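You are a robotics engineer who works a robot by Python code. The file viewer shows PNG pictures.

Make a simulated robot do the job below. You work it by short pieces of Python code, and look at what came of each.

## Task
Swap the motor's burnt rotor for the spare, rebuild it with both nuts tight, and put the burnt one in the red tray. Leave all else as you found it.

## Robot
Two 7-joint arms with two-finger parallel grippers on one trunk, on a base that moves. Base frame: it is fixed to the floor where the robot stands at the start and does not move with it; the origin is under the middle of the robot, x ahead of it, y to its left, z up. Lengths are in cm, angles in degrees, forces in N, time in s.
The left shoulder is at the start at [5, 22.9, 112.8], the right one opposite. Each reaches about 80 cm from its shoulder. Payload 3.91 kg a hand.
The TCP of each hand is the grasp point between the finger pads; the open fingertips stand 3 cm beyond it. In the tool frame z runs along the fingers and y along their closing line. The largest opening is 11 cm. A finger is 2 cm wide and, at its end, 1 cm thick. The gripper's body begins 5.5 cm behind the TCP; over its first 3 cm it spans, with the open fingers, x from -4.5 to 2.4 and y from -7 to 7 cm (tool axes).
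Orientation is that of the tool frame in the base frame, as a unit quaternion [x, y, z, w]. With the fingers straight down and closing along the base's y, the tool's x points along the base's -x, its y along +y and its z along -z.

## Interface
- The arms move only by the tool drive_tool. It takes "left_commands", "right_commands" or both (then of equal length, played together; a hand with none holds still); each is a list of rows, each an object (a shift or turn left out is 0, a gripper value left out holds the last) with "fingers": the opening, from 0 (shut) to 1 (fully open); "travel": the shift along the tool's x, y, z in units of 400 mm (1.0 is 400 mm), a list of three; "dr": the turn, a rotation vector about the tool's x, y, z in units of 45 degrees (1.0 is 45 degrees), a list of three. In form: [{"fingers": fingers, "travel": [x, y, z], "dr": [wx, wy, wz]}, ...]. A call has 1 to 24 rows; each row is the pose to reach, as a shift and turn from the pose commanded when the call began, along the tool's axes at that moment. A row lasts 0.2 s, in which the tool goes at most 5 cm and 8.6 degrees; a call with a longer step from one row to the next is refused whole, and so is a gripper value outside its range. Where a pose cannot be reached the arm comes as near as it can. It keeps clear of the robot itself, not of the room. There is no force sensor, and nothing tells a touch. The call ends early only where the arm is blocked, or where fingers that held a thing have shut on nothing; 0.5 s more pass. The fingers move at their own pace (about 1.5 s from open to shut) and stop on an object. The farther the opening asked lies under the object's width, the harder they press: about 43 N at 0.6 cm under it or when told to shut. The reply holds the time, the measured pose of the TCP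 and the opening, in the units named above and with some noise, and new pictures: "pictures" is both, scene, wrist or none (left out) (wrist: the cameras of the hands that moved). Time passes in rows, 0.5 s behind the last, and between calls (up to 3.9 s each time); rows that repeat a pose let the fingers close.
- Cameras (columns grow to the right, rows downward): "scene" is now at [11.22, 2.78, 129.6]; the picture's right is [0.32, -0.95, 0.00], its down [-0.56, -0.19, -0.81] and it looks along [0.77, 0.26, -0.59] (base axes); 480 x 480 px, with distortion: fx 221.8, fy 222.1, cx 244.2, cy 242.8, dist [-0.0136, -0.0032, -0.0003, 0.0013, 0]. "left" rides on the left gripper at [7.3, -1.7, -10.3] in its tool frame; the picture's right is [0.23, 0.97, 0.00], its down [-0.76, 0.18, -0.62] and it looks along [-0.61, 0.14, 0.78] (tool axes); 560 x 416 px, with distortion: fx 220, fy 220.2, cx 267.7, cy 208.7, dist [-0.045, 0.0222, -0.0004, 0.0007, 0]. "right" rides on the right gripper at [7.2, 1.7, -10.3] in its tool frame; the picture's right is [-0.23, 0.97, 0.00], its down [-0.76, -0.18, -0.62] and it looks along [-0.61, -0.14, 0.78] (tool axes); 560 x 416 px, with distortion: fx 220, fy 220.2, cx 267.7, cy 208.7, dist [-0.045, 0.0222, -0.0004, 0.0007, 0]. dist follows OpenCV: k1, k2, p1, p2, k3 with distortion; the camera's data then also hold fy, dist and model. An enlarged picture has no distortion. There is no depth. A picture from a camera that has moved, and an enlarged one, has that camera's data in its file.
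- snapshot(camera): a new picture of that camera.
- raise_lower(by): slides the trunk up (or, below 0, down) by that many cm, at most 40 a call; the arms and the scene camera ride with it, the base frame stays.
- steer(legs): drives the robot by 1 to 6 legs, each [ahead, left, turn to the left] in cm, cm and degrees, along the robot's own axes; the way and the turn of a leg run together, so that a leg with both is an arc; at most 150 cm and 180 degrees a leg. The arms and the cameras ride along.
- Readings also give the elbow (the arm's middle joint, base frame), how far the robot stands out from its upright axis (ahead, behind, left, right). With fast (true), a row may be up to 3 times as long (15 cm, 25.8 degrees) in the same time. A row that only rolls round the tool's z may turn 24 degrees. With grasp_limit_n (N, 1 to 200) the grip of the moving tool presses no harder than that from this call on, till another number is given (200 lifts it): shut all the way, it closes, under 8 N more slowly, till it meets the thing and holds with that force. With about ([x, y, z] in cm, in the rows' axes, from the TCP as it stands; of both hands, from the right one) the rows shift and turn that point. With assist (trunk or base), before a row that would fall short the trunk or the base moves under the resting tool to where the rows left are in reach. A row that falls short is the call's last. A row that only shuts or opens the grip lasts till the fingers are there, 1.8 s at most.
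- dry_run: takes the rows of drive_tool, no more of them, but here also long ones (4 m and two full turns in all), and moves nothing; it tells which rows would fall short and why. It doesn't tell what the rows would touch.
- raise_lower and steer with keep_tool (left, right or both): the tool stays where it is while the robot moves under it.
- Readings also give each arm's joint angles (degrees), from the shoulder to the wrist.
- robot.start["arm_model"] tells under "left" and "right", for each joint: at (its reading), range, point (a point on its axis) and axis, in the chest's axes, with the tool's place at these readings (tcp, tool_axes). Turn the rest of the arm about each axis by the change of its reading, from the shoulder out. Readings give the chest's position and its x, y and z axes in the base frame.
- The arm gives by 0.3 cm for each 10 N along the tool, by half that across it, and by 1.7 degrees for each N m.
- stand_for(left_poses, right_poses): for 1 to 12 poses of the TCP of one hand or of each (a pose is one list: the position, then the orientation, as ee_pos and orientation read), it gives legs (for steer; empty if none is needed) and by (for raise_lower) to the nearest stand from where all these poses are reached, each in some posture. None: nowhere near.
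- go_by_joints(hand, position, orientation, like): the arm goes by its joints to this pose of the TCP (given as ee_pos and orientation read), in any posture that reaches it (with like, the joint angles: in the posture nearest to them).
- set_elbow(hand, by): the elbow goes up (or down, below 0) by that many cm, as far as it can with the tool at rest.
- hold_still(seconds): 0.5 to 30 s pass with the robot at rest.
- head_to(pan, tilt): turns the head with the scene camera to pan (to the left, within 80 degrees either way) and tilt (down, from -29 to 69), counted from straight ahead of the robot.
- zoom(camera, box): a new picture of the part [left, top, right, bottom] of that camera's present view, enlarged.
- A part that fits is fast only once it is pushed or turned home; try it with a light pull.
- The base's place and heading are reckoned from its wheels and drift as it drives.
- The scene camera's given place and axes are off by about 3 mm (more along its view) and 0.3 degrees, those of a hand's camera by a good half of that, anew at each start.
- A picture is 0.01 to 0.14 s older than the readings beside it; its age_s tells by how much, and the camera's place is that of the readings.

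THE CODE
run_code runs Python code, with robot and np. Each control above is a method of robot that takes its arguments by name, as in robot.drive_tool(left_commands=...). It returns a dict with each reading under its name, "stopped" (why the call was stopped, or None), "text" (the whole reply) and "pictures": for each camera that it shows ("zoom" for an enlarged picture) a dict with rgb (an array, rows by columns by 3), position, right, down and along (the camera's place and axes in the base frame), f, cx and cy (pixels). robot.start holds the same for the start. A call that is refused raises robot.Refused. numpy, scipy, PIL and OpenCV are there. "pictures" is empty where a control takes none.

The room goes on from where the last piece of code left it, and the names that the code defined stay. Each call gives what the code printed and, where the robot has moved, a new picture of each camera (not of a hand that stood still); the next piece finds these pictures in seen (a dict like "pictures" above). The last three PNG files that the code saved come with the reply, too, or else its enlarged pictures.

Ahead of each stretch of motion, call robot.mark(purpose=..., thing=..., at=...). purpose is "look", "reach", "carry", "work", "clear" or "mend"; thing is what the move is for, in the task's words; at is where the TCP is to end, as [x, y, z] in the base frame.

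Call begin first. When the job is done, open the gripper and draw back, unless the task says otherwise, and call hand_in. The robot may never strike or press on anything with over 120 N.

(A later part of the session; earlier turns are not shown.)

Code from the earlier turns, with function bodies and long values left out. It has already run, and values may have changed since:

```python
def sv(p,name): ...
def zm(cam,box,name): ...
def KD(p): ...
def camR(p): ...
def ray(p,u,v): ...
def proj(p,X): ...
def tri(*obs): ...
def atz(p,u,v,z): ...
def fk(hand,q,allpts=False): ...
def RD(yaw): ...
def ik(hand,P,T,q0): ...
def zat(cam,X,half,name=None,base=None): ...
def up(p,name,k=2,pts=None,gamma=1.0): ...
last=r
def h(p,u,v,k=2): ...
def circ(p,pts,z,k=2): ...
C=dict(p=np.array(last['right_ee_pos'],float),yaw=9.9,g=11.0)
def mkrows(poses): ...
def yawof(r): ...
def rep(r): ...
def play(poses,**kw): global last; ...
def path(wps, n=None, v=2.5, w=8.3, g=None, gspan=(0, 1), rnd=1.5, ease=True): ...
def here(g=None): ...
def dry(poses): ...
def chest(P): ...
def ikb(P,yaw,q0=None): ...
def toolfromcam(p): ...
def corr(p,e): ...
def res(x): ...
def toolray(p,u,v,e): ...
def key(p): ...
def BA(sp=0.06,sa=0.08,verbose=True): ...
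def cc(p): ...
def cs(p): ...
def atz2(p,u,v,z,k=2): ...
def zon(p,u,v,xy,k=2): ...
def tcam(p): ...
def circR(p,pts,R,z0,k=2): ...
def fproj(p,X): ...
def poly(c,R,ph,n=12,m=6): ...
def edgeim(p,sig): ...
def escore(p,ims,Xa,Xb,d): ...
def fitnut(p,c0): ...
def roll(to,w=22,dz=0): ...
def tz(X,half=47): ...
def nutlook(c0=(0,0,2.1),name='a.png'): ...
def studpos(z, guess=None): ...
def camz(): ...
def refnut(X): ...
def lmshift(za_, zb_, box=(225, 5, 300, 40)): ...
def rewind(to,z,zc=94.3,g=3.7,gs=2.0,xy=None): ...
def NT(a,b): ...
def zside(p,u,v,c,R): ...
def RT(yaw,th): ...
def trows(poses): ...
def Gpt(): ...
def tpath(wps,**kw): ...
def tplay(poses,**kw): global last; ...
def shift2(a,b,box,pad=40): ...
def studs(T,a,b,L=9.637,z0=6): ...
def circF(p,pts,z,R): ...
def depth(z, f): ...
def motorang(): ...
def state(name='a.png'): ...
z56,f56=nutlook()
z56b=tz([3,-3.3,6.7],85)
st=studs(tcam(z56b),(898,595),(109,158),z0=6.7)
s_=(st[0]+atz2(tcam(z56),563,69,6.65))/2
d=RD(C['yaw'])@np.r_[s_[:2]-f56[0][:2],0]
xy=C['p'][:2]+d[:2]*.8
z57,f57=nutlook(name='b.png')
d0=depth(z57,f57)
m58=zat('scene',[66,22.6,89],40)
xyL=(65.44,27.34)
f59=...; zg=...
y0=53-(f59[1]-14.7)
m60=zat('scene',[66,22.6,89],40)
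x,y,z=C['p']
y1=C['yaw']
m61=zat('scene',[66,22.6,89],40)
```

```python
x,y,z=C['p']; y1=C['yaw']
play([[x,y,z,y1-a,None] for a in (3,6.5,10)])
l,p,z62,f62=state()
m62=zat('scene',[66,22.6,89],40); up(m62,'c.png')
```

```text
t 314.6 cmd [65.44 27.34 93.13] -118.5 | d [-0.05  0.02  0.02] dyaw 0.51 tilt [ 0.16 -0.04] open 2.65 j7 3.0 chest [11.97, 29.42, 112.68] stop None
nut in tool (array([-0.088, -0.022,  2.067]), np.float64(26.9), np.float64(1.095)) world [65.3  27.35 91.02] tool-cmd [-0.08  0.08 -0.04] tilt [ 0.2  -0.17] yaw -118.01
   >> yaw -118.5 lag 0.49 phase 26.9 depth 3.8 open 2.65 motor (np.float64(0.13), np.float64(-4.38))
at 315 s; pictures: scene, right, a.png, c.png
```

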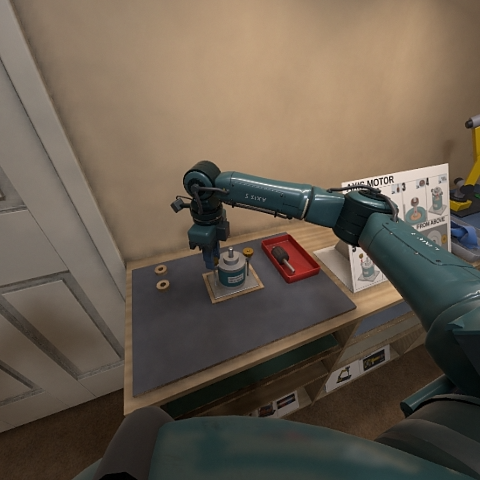

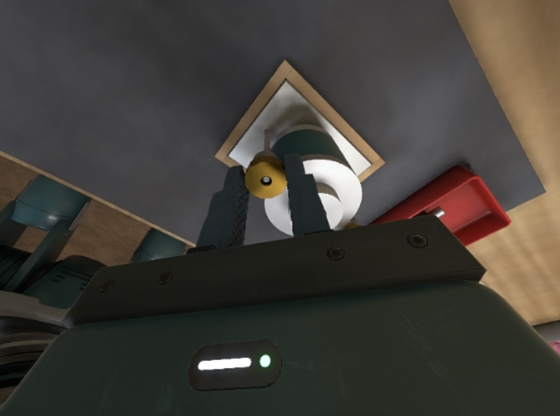

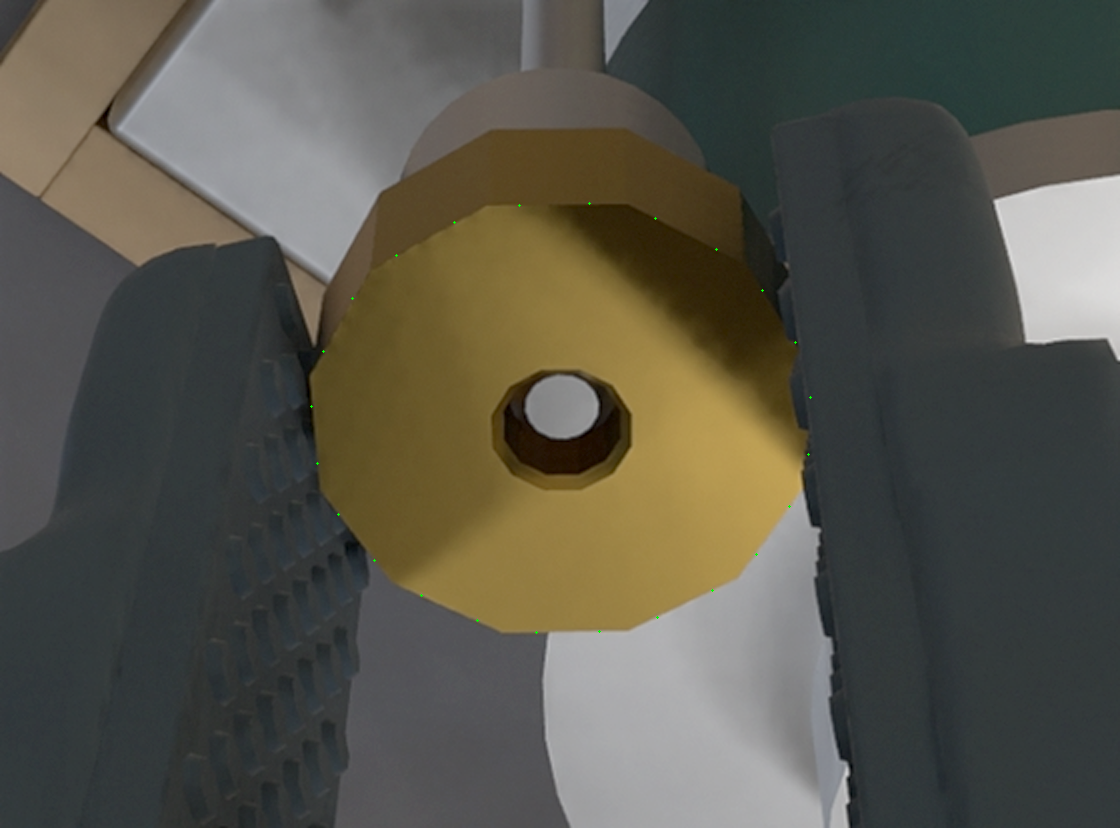

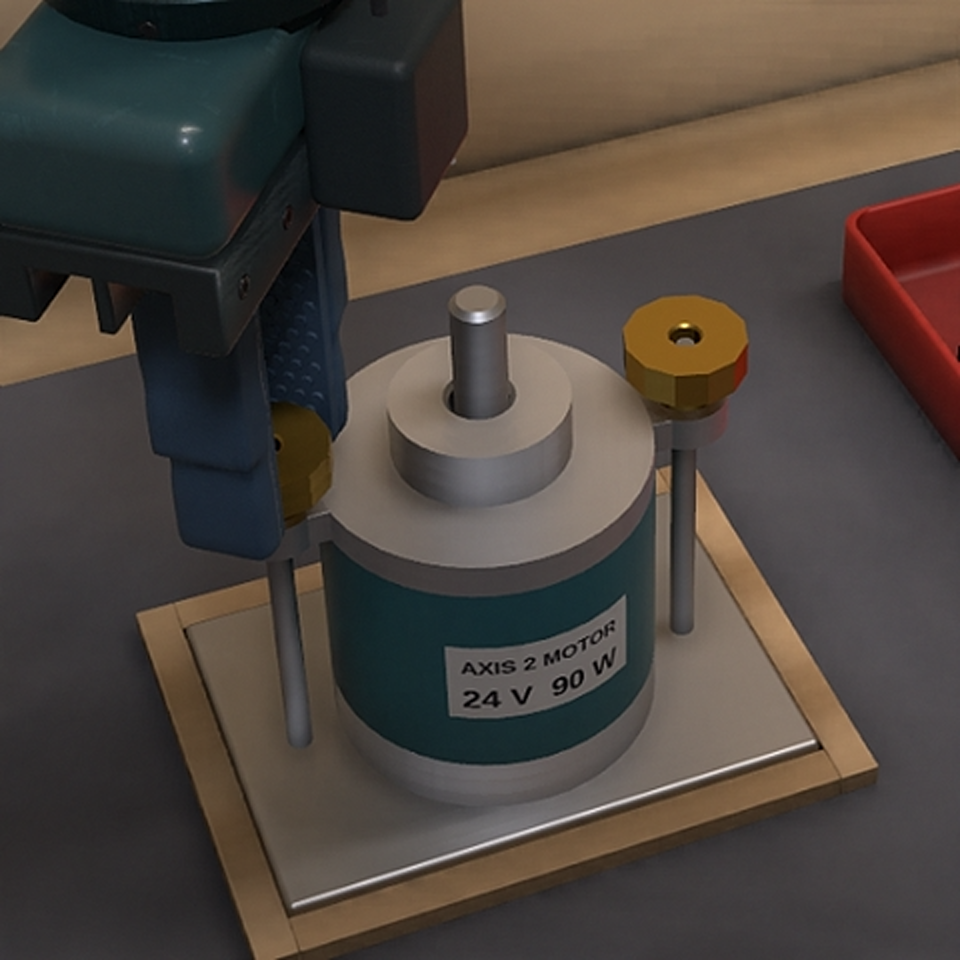

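```python
play([here(3.7)])
zL2,fL2=nutlook(); LYAW=C['yaw']
robot.mark(purpose="reach",thing="right nut",at=[66.85,17.9,93.2])
x,y,z=C['p']
P_=path([(x,y,97.9,-113),(67.04,17.82,97.9,-99),(67.04,17.82,93.12,-97)],v=1.7,rnd=1.6)
print(np.array([q[:4] for q in P_]).round(1))
play(P_)
z63,f63=nutlook(name='b.png')
d=RD(C['yaw'])@np.r_[f63[0][0],f63[0][1]+.02,0]; assert np.linalg.norm(d)<.25
x,y,z=C['p']+d; y1=C['yaw']-(f63[1]-14.7)
robot.mark(purpose="work",thing="right nut",at=[66.85,17.9,93.2])
play([[x,y,z,y1,3.2],[x,y,z,y1,2.0]])
l0,p0,_,_=state('b.png')
play([[x,y,z,y1-a,None] for a in (3,7,11,15)])
l,p,z64,f64=state()
m64=zat('scene',[66,22.6,89],40); up(m64,'c.png')
```

```text
t 315.2 cmd [65.44 27.34 93.13] -118.5 | d [-0.19  0.22  0.02] dyaw -0.16 tilt [ 0.16 -0.04] open 3.68 j7 3.8 chest [11.95, 29.43, 112.68] stop None
nut in tool (array([-0.057,  0.093,  2.059]), np.float64(26.7), np.float64(1.095)) world [65.15 27.32 91.22] tool-cmd [-0.35  0.08  0.15] tilt [ 0.25 -0.17] yaw -118.69
[[  65.4   27.3   93.7 -117.9]
 [  65.4   27.3   94.9 -116.5]
 [  65.4   27.3   96.4 -114.7]
 [  65.5   26.8   97.5 -112.7]
 [  65.7   25.7   97.9 -110.6]
 [  66.    24.1   97.9 -108.3]
 [  66.2   22.6   97.9 -106. ]
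 [  66.5   21.    97.9 -103.7]
 [  66.8   19.5   97.9 -101.4]
 [  67.    18.3   97.5  -99.6]
 [  67.    17.8   96.4  -98.4]
 [  67.    17.8   94.9  -97.7]
 [  67.    17.8   93.7  -97.2]
 [  67.    17.8   93.1  -97. ]]
t 318.7 cmd [67.04 17.82 93.12] -97.0 | d [-0.21 -0.02  0.04] dyaw -0.29 tilt [-0.17 -0.15] open 3.68 j7 -27.1 chest [11.95, 29.43, 112.68] stop None
nut in tool (array([-0.014, -0.048,  2.07 ]), np.float64(14.4), np.float64(1.256)) world [66.78 17.83 91.19] tool-cmd [-0.2   0.02  0.14] tilt [-0.16 -0.08] yaw -97.34
t 319.6 cmd [67.01 17.81 93.12] -96.7 | d [-0.2   0.    0.05] dyaw -0.03 tilt [-0.17 -0.15] open 2.63 j7 -27.6 chest [11.94, 29.43, 112.68] stop None
nut in tool (array([-0.025, -0.025,  2.088]), np.float64(15.4), np.float64(1.283)) world [66.68 17.85 91.23] tool-cmd [-0.29  0.07  0.19] tilt [-0.31 -0.17] yaw -96.76
   >> yaw -96.7 lag -0.06 phase 15.4 depth 3.6 open 2.63 motor (np.float64(0.09), np.float64(-4.37))
t 320.8 cmd [67.01 17.81 93.12] -111.7 | d [-0.21 -0.01  0.05] dyaw 1.08 tilt [-0.16  0.03] open 2.63 j7 -13.8 chest [11.94, 29.42, 112.68] stop None
nut in tool (array([-0.023, -0.023,  2.086]), np.float64(10.6), np.float64(1.144)) world [66.83 17.95 91.17] tool-cmd [-0.16  0.16  0.13] tilt [0.02 0.04] yaw -110.46
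   >> yaw -111.7 lag 1.24 phase 10.6 depth 3.8 open 2.63 motor (np.float64(0.11), np.float64(-4.38))
at 321 s; pictures: scene, right, b.png, a.png, c.png
```

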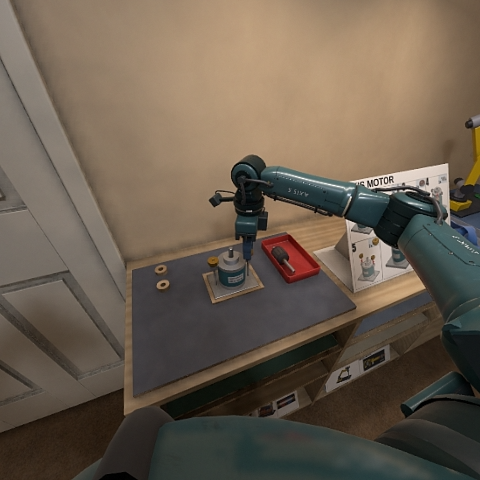

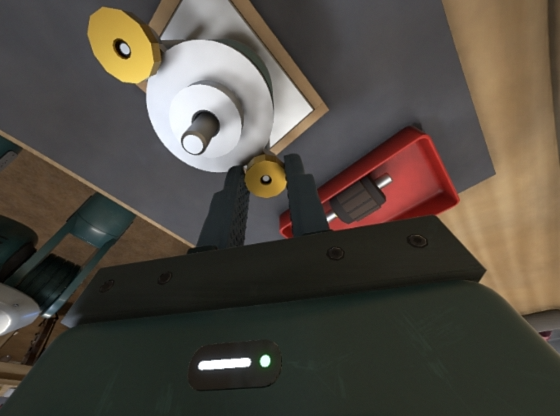

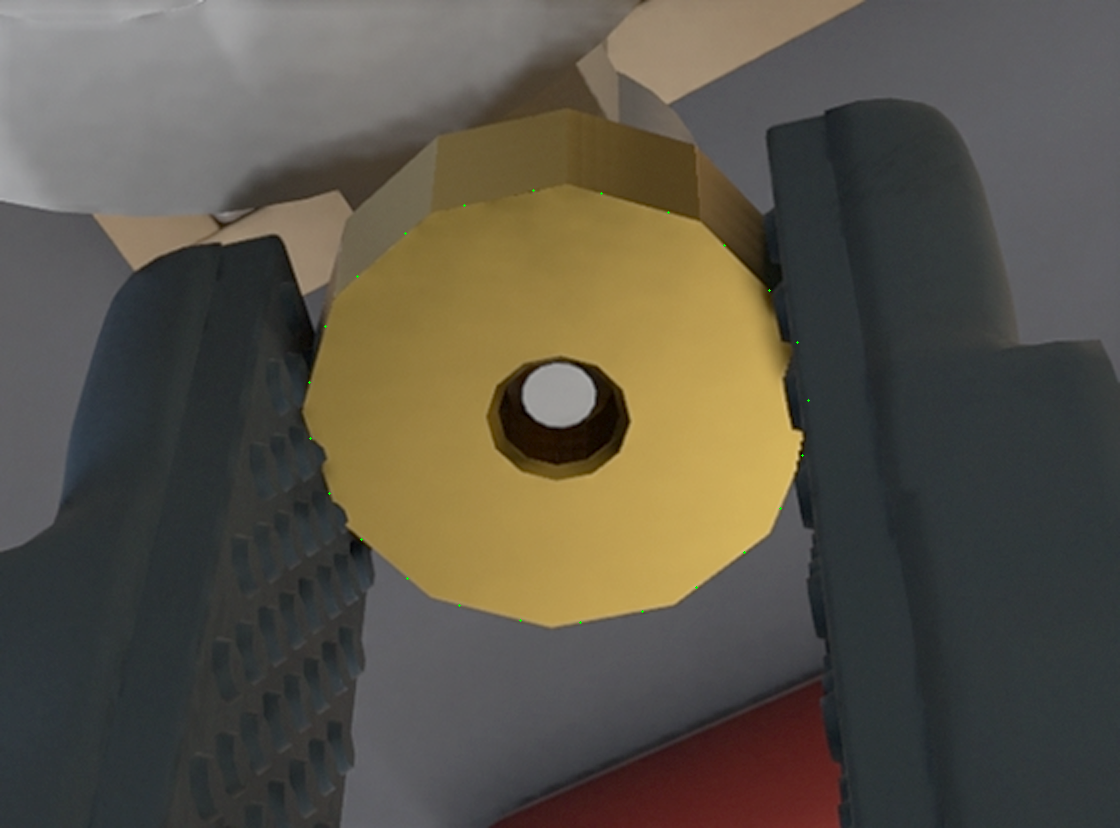

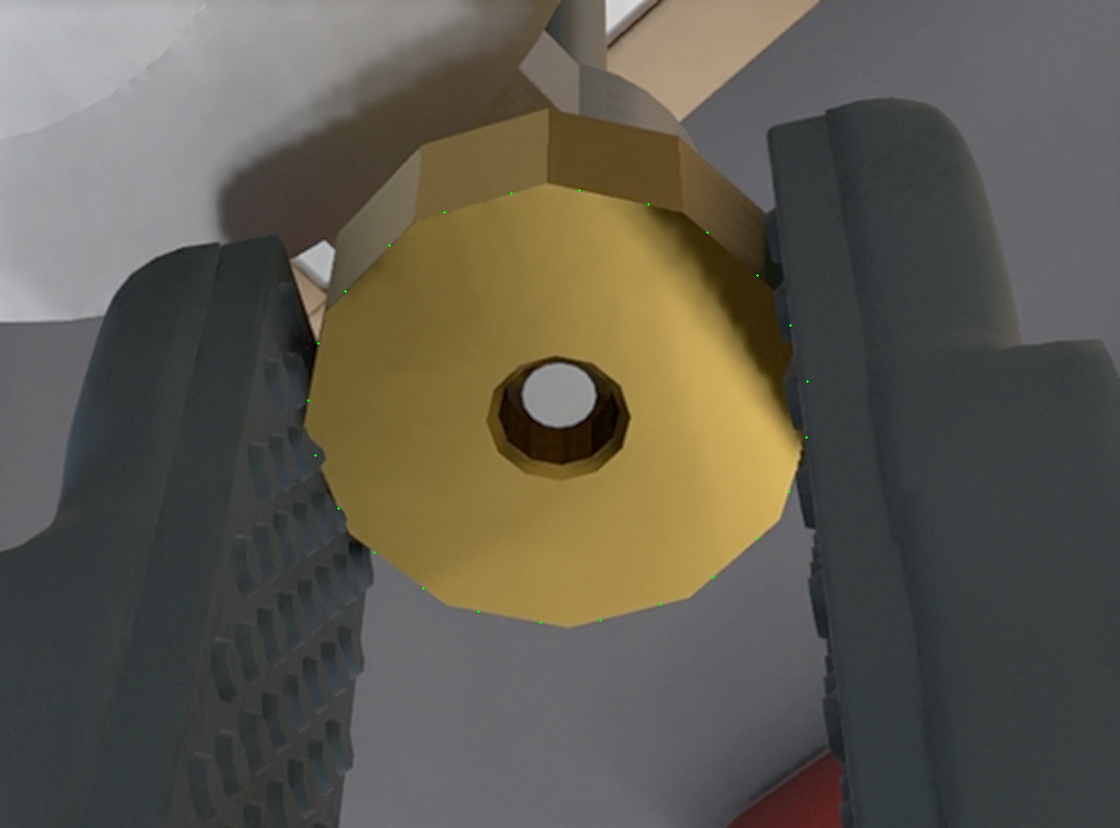

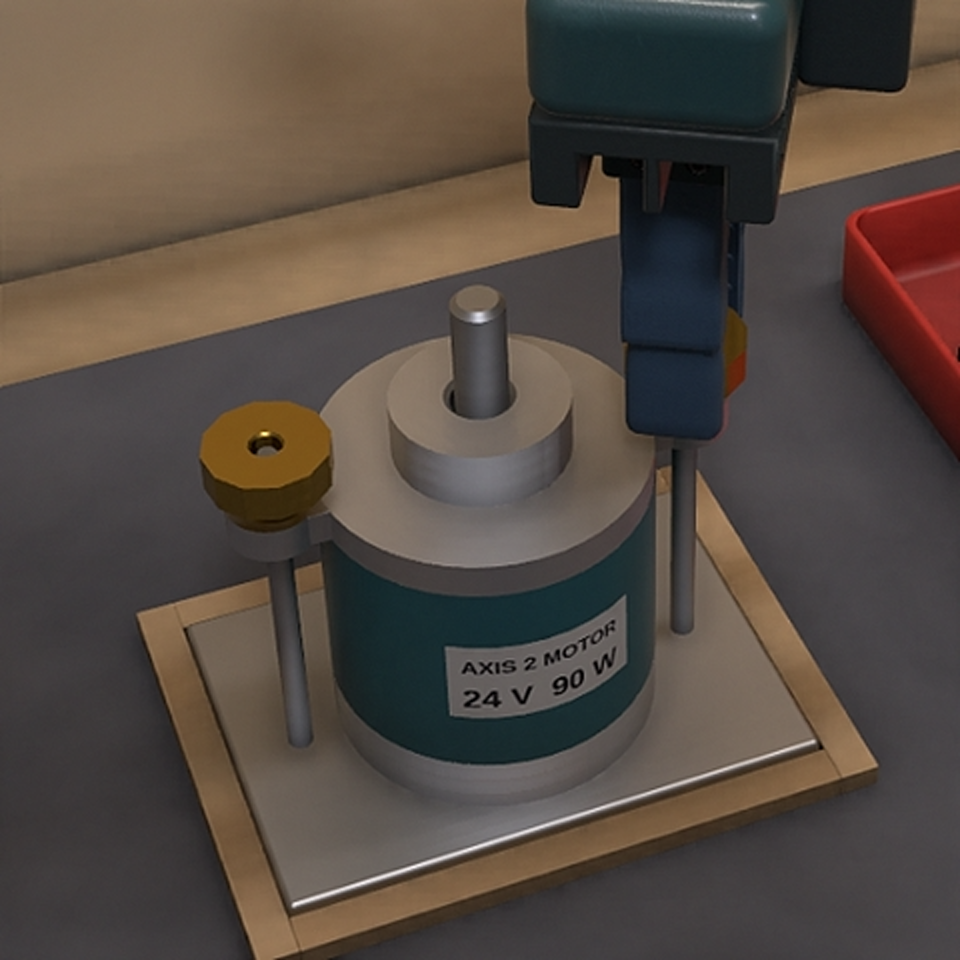

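```python
x,y,z=C['p']; y1=C['yaw']
play([[x,y,z,y1-a,None] for a in (3,6.5,10)])
l,p,z65,f65=state()
zz=zat('right',[65.2,27.4,91.1],60); print('left nut',fitnut(cc(zz),[65.2,27.4,91.1]),'was',fitnut(cc(zL2),[65.2,27.35,91.2]))
m65=zat('scene',[66,22.6,89],40); up(m65,'c.png')
```

```text
t 321.9 cmd [67.01 17.81 93.12] -121.7 | d [-0.21 -0.01  0.05] dyaw 0.52 tilt [-0.06  0.1 ] open 2.7 j7 -3.2 chest [11.95, 29.43, 112.68] stop None
nut in tool (array([-0.02 , -0.02 ,  2.087]), np.float64(2.4), np.float64(1.098)) world [66.75 17.9  91.21] tool-cmd [-0.23  0.09  0.18] tilt [-0.09  0.02] yaw -121.13
   >> yaw -121.7 lag 0.57 phase 2.4 depth 3.7 open 2.7 motor (np.float64(0.11), np.float64(-4.37))
left nut (array([65.146, 27.411, 91.221]), np.float64(4.6), np.float64(1.222)) was (array([65.153, 27.317, 91.211]), np.float64(4.5), np.float64(1.096))
at 322 s; pictures: scene, right, a.png, c.png
```

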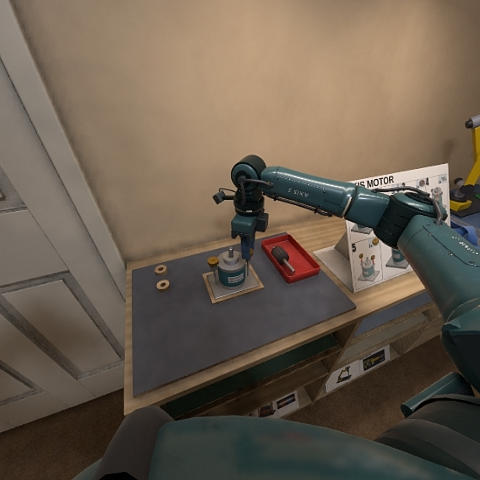

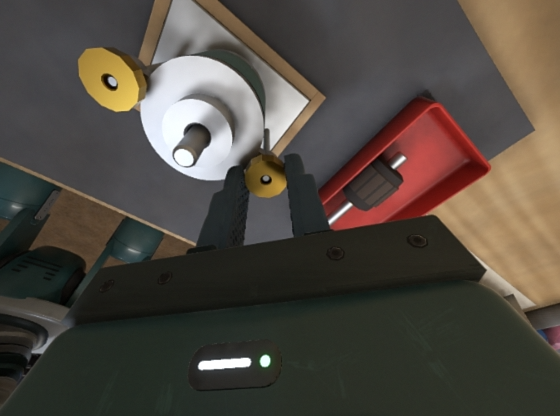

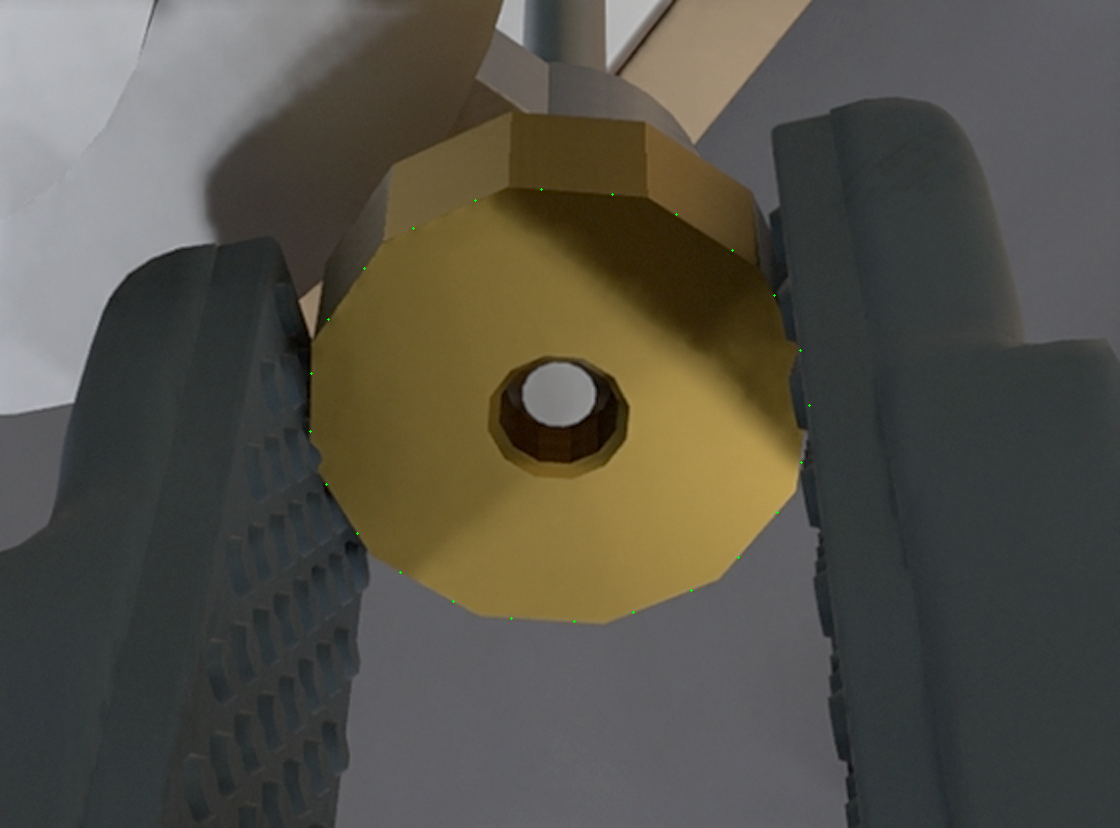

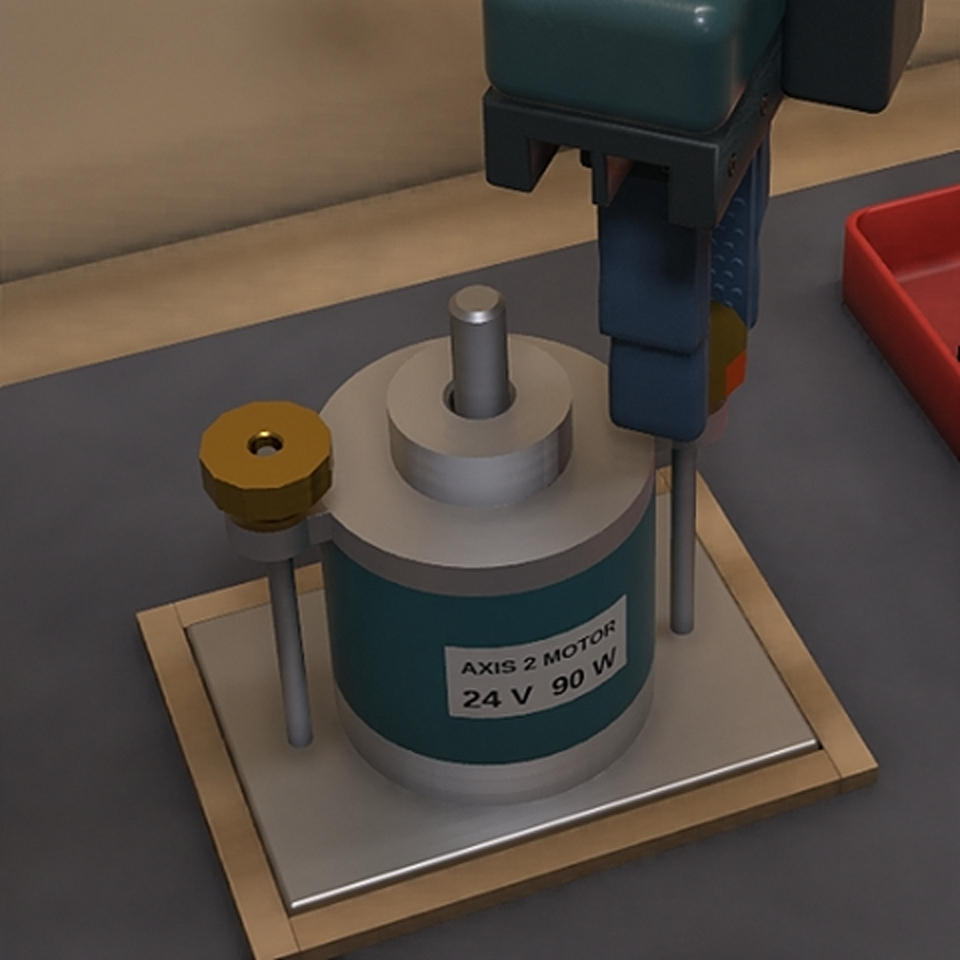

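```python
robot.mark(purpose="clear",thing="motor",at=[55.0,10.0,106.0])
play([here(3.7)])
x,y,z=C['p']
play(path([(x,y,99,C['yaw']),(55.2,10,106,C['yaw'])],v=2.0,rnd=2.0,g=11,gspan=(.35,1)))
mf=zat('scene',[66,22.6,88],40); up(mf,'a.png')
wf=zat('scene',[66,20,83],100); up(wf,'b.png')
tf=zat('scene',[71,4,83],40); up(tf,'c.png')
print(motorang())
```

```text
t 322.4 cmd [67.01 17.81 93.12] -121.7 | d [-0.21 -0.02  0.05] dyaw -0.05 tilt [-0.16  0.04] open 3.69 j7 -2.7 chest [11.95, 29.43, 112.68] stop None
t 325.4 cmd [ 55.2  10.  106. ] -121.7 | d [0.01 0.12 0.25] dyaw -0.05 tilt [ 0.16 -0.04] open 10.99 j7 7.3 chest [11.84, 29.66, 112.79] stop None
(np.float64(0.07), np.float64(-4.38))
at 325 s; pictures: scene, right, a.png, b.png, c.png
```

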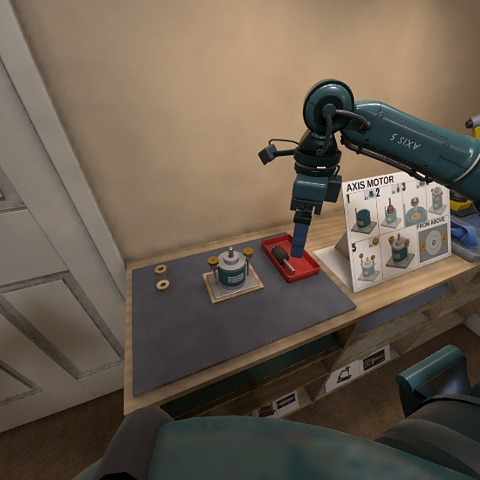

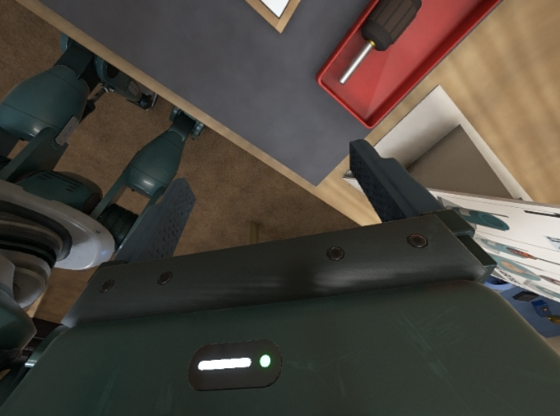

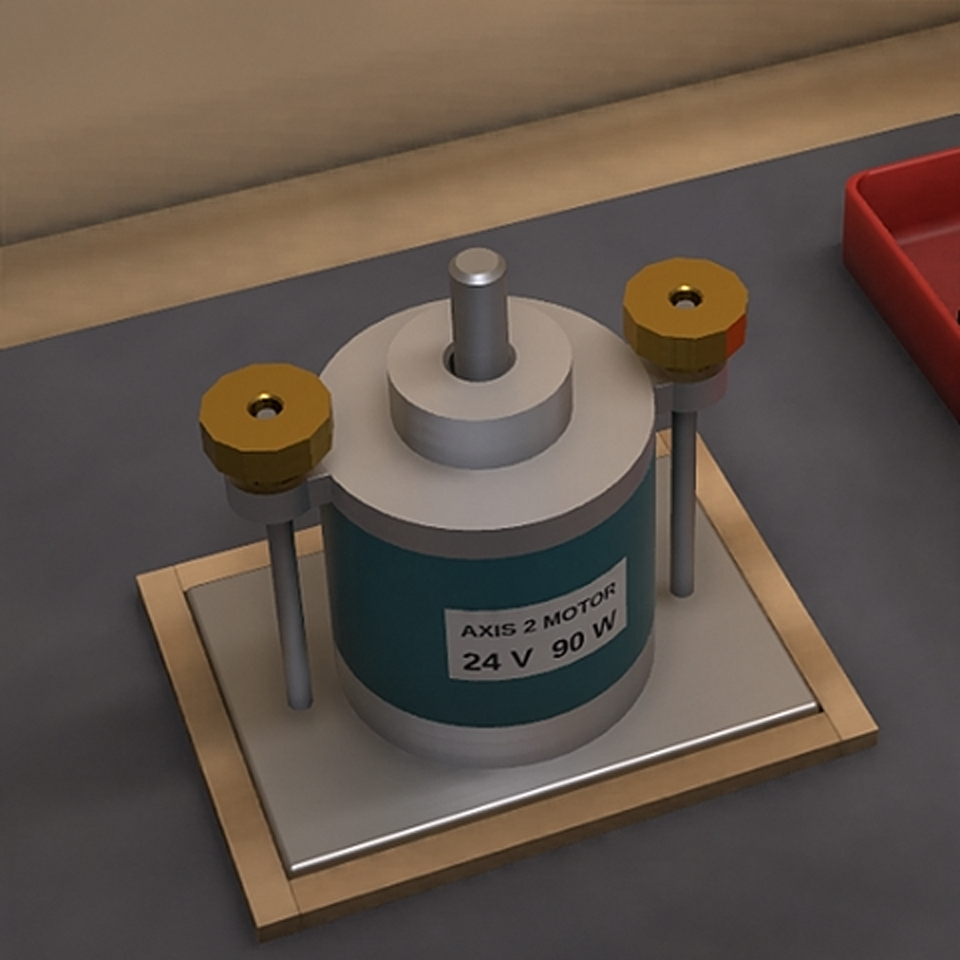

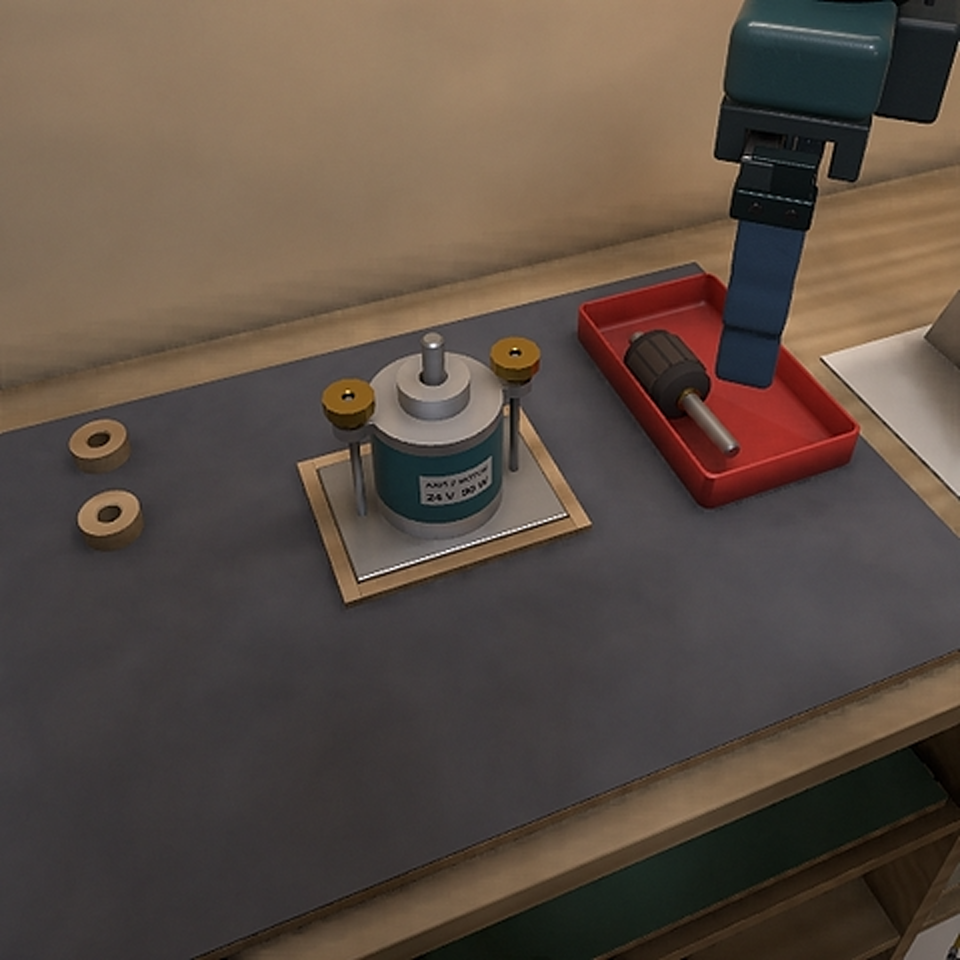

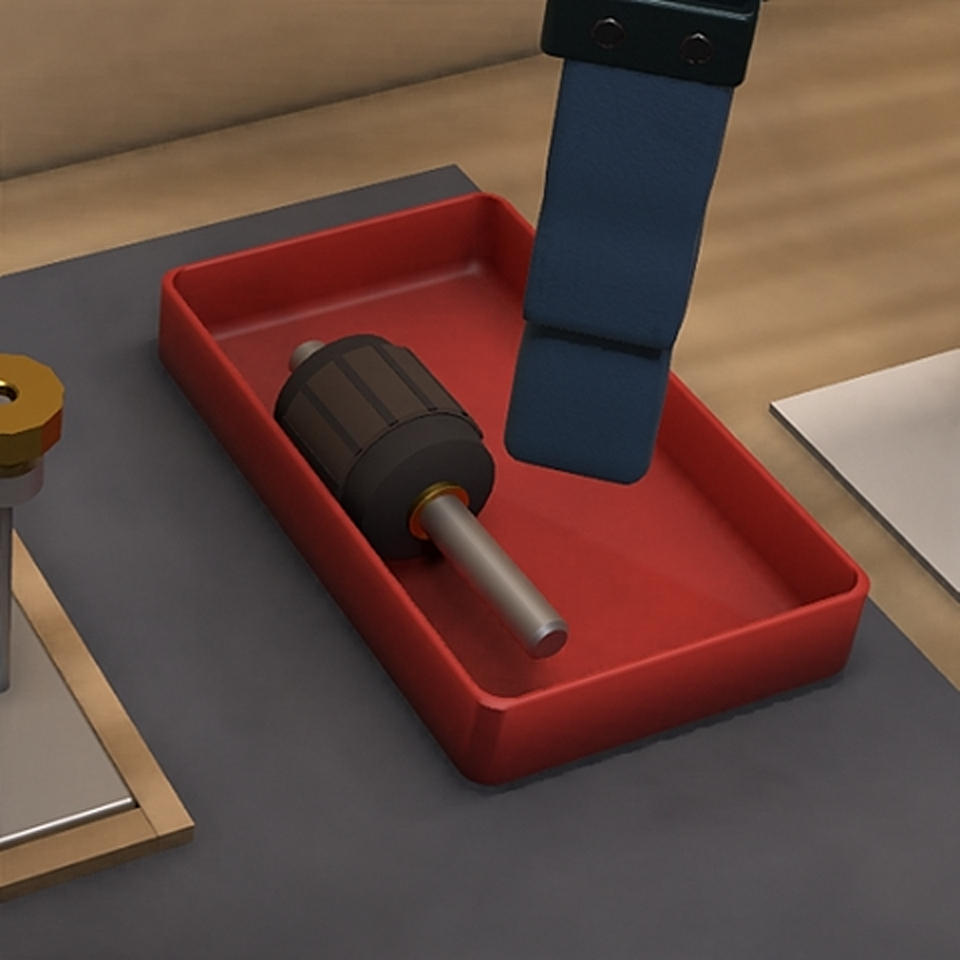

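Request:
hand_in()

```text
Handed in.
```

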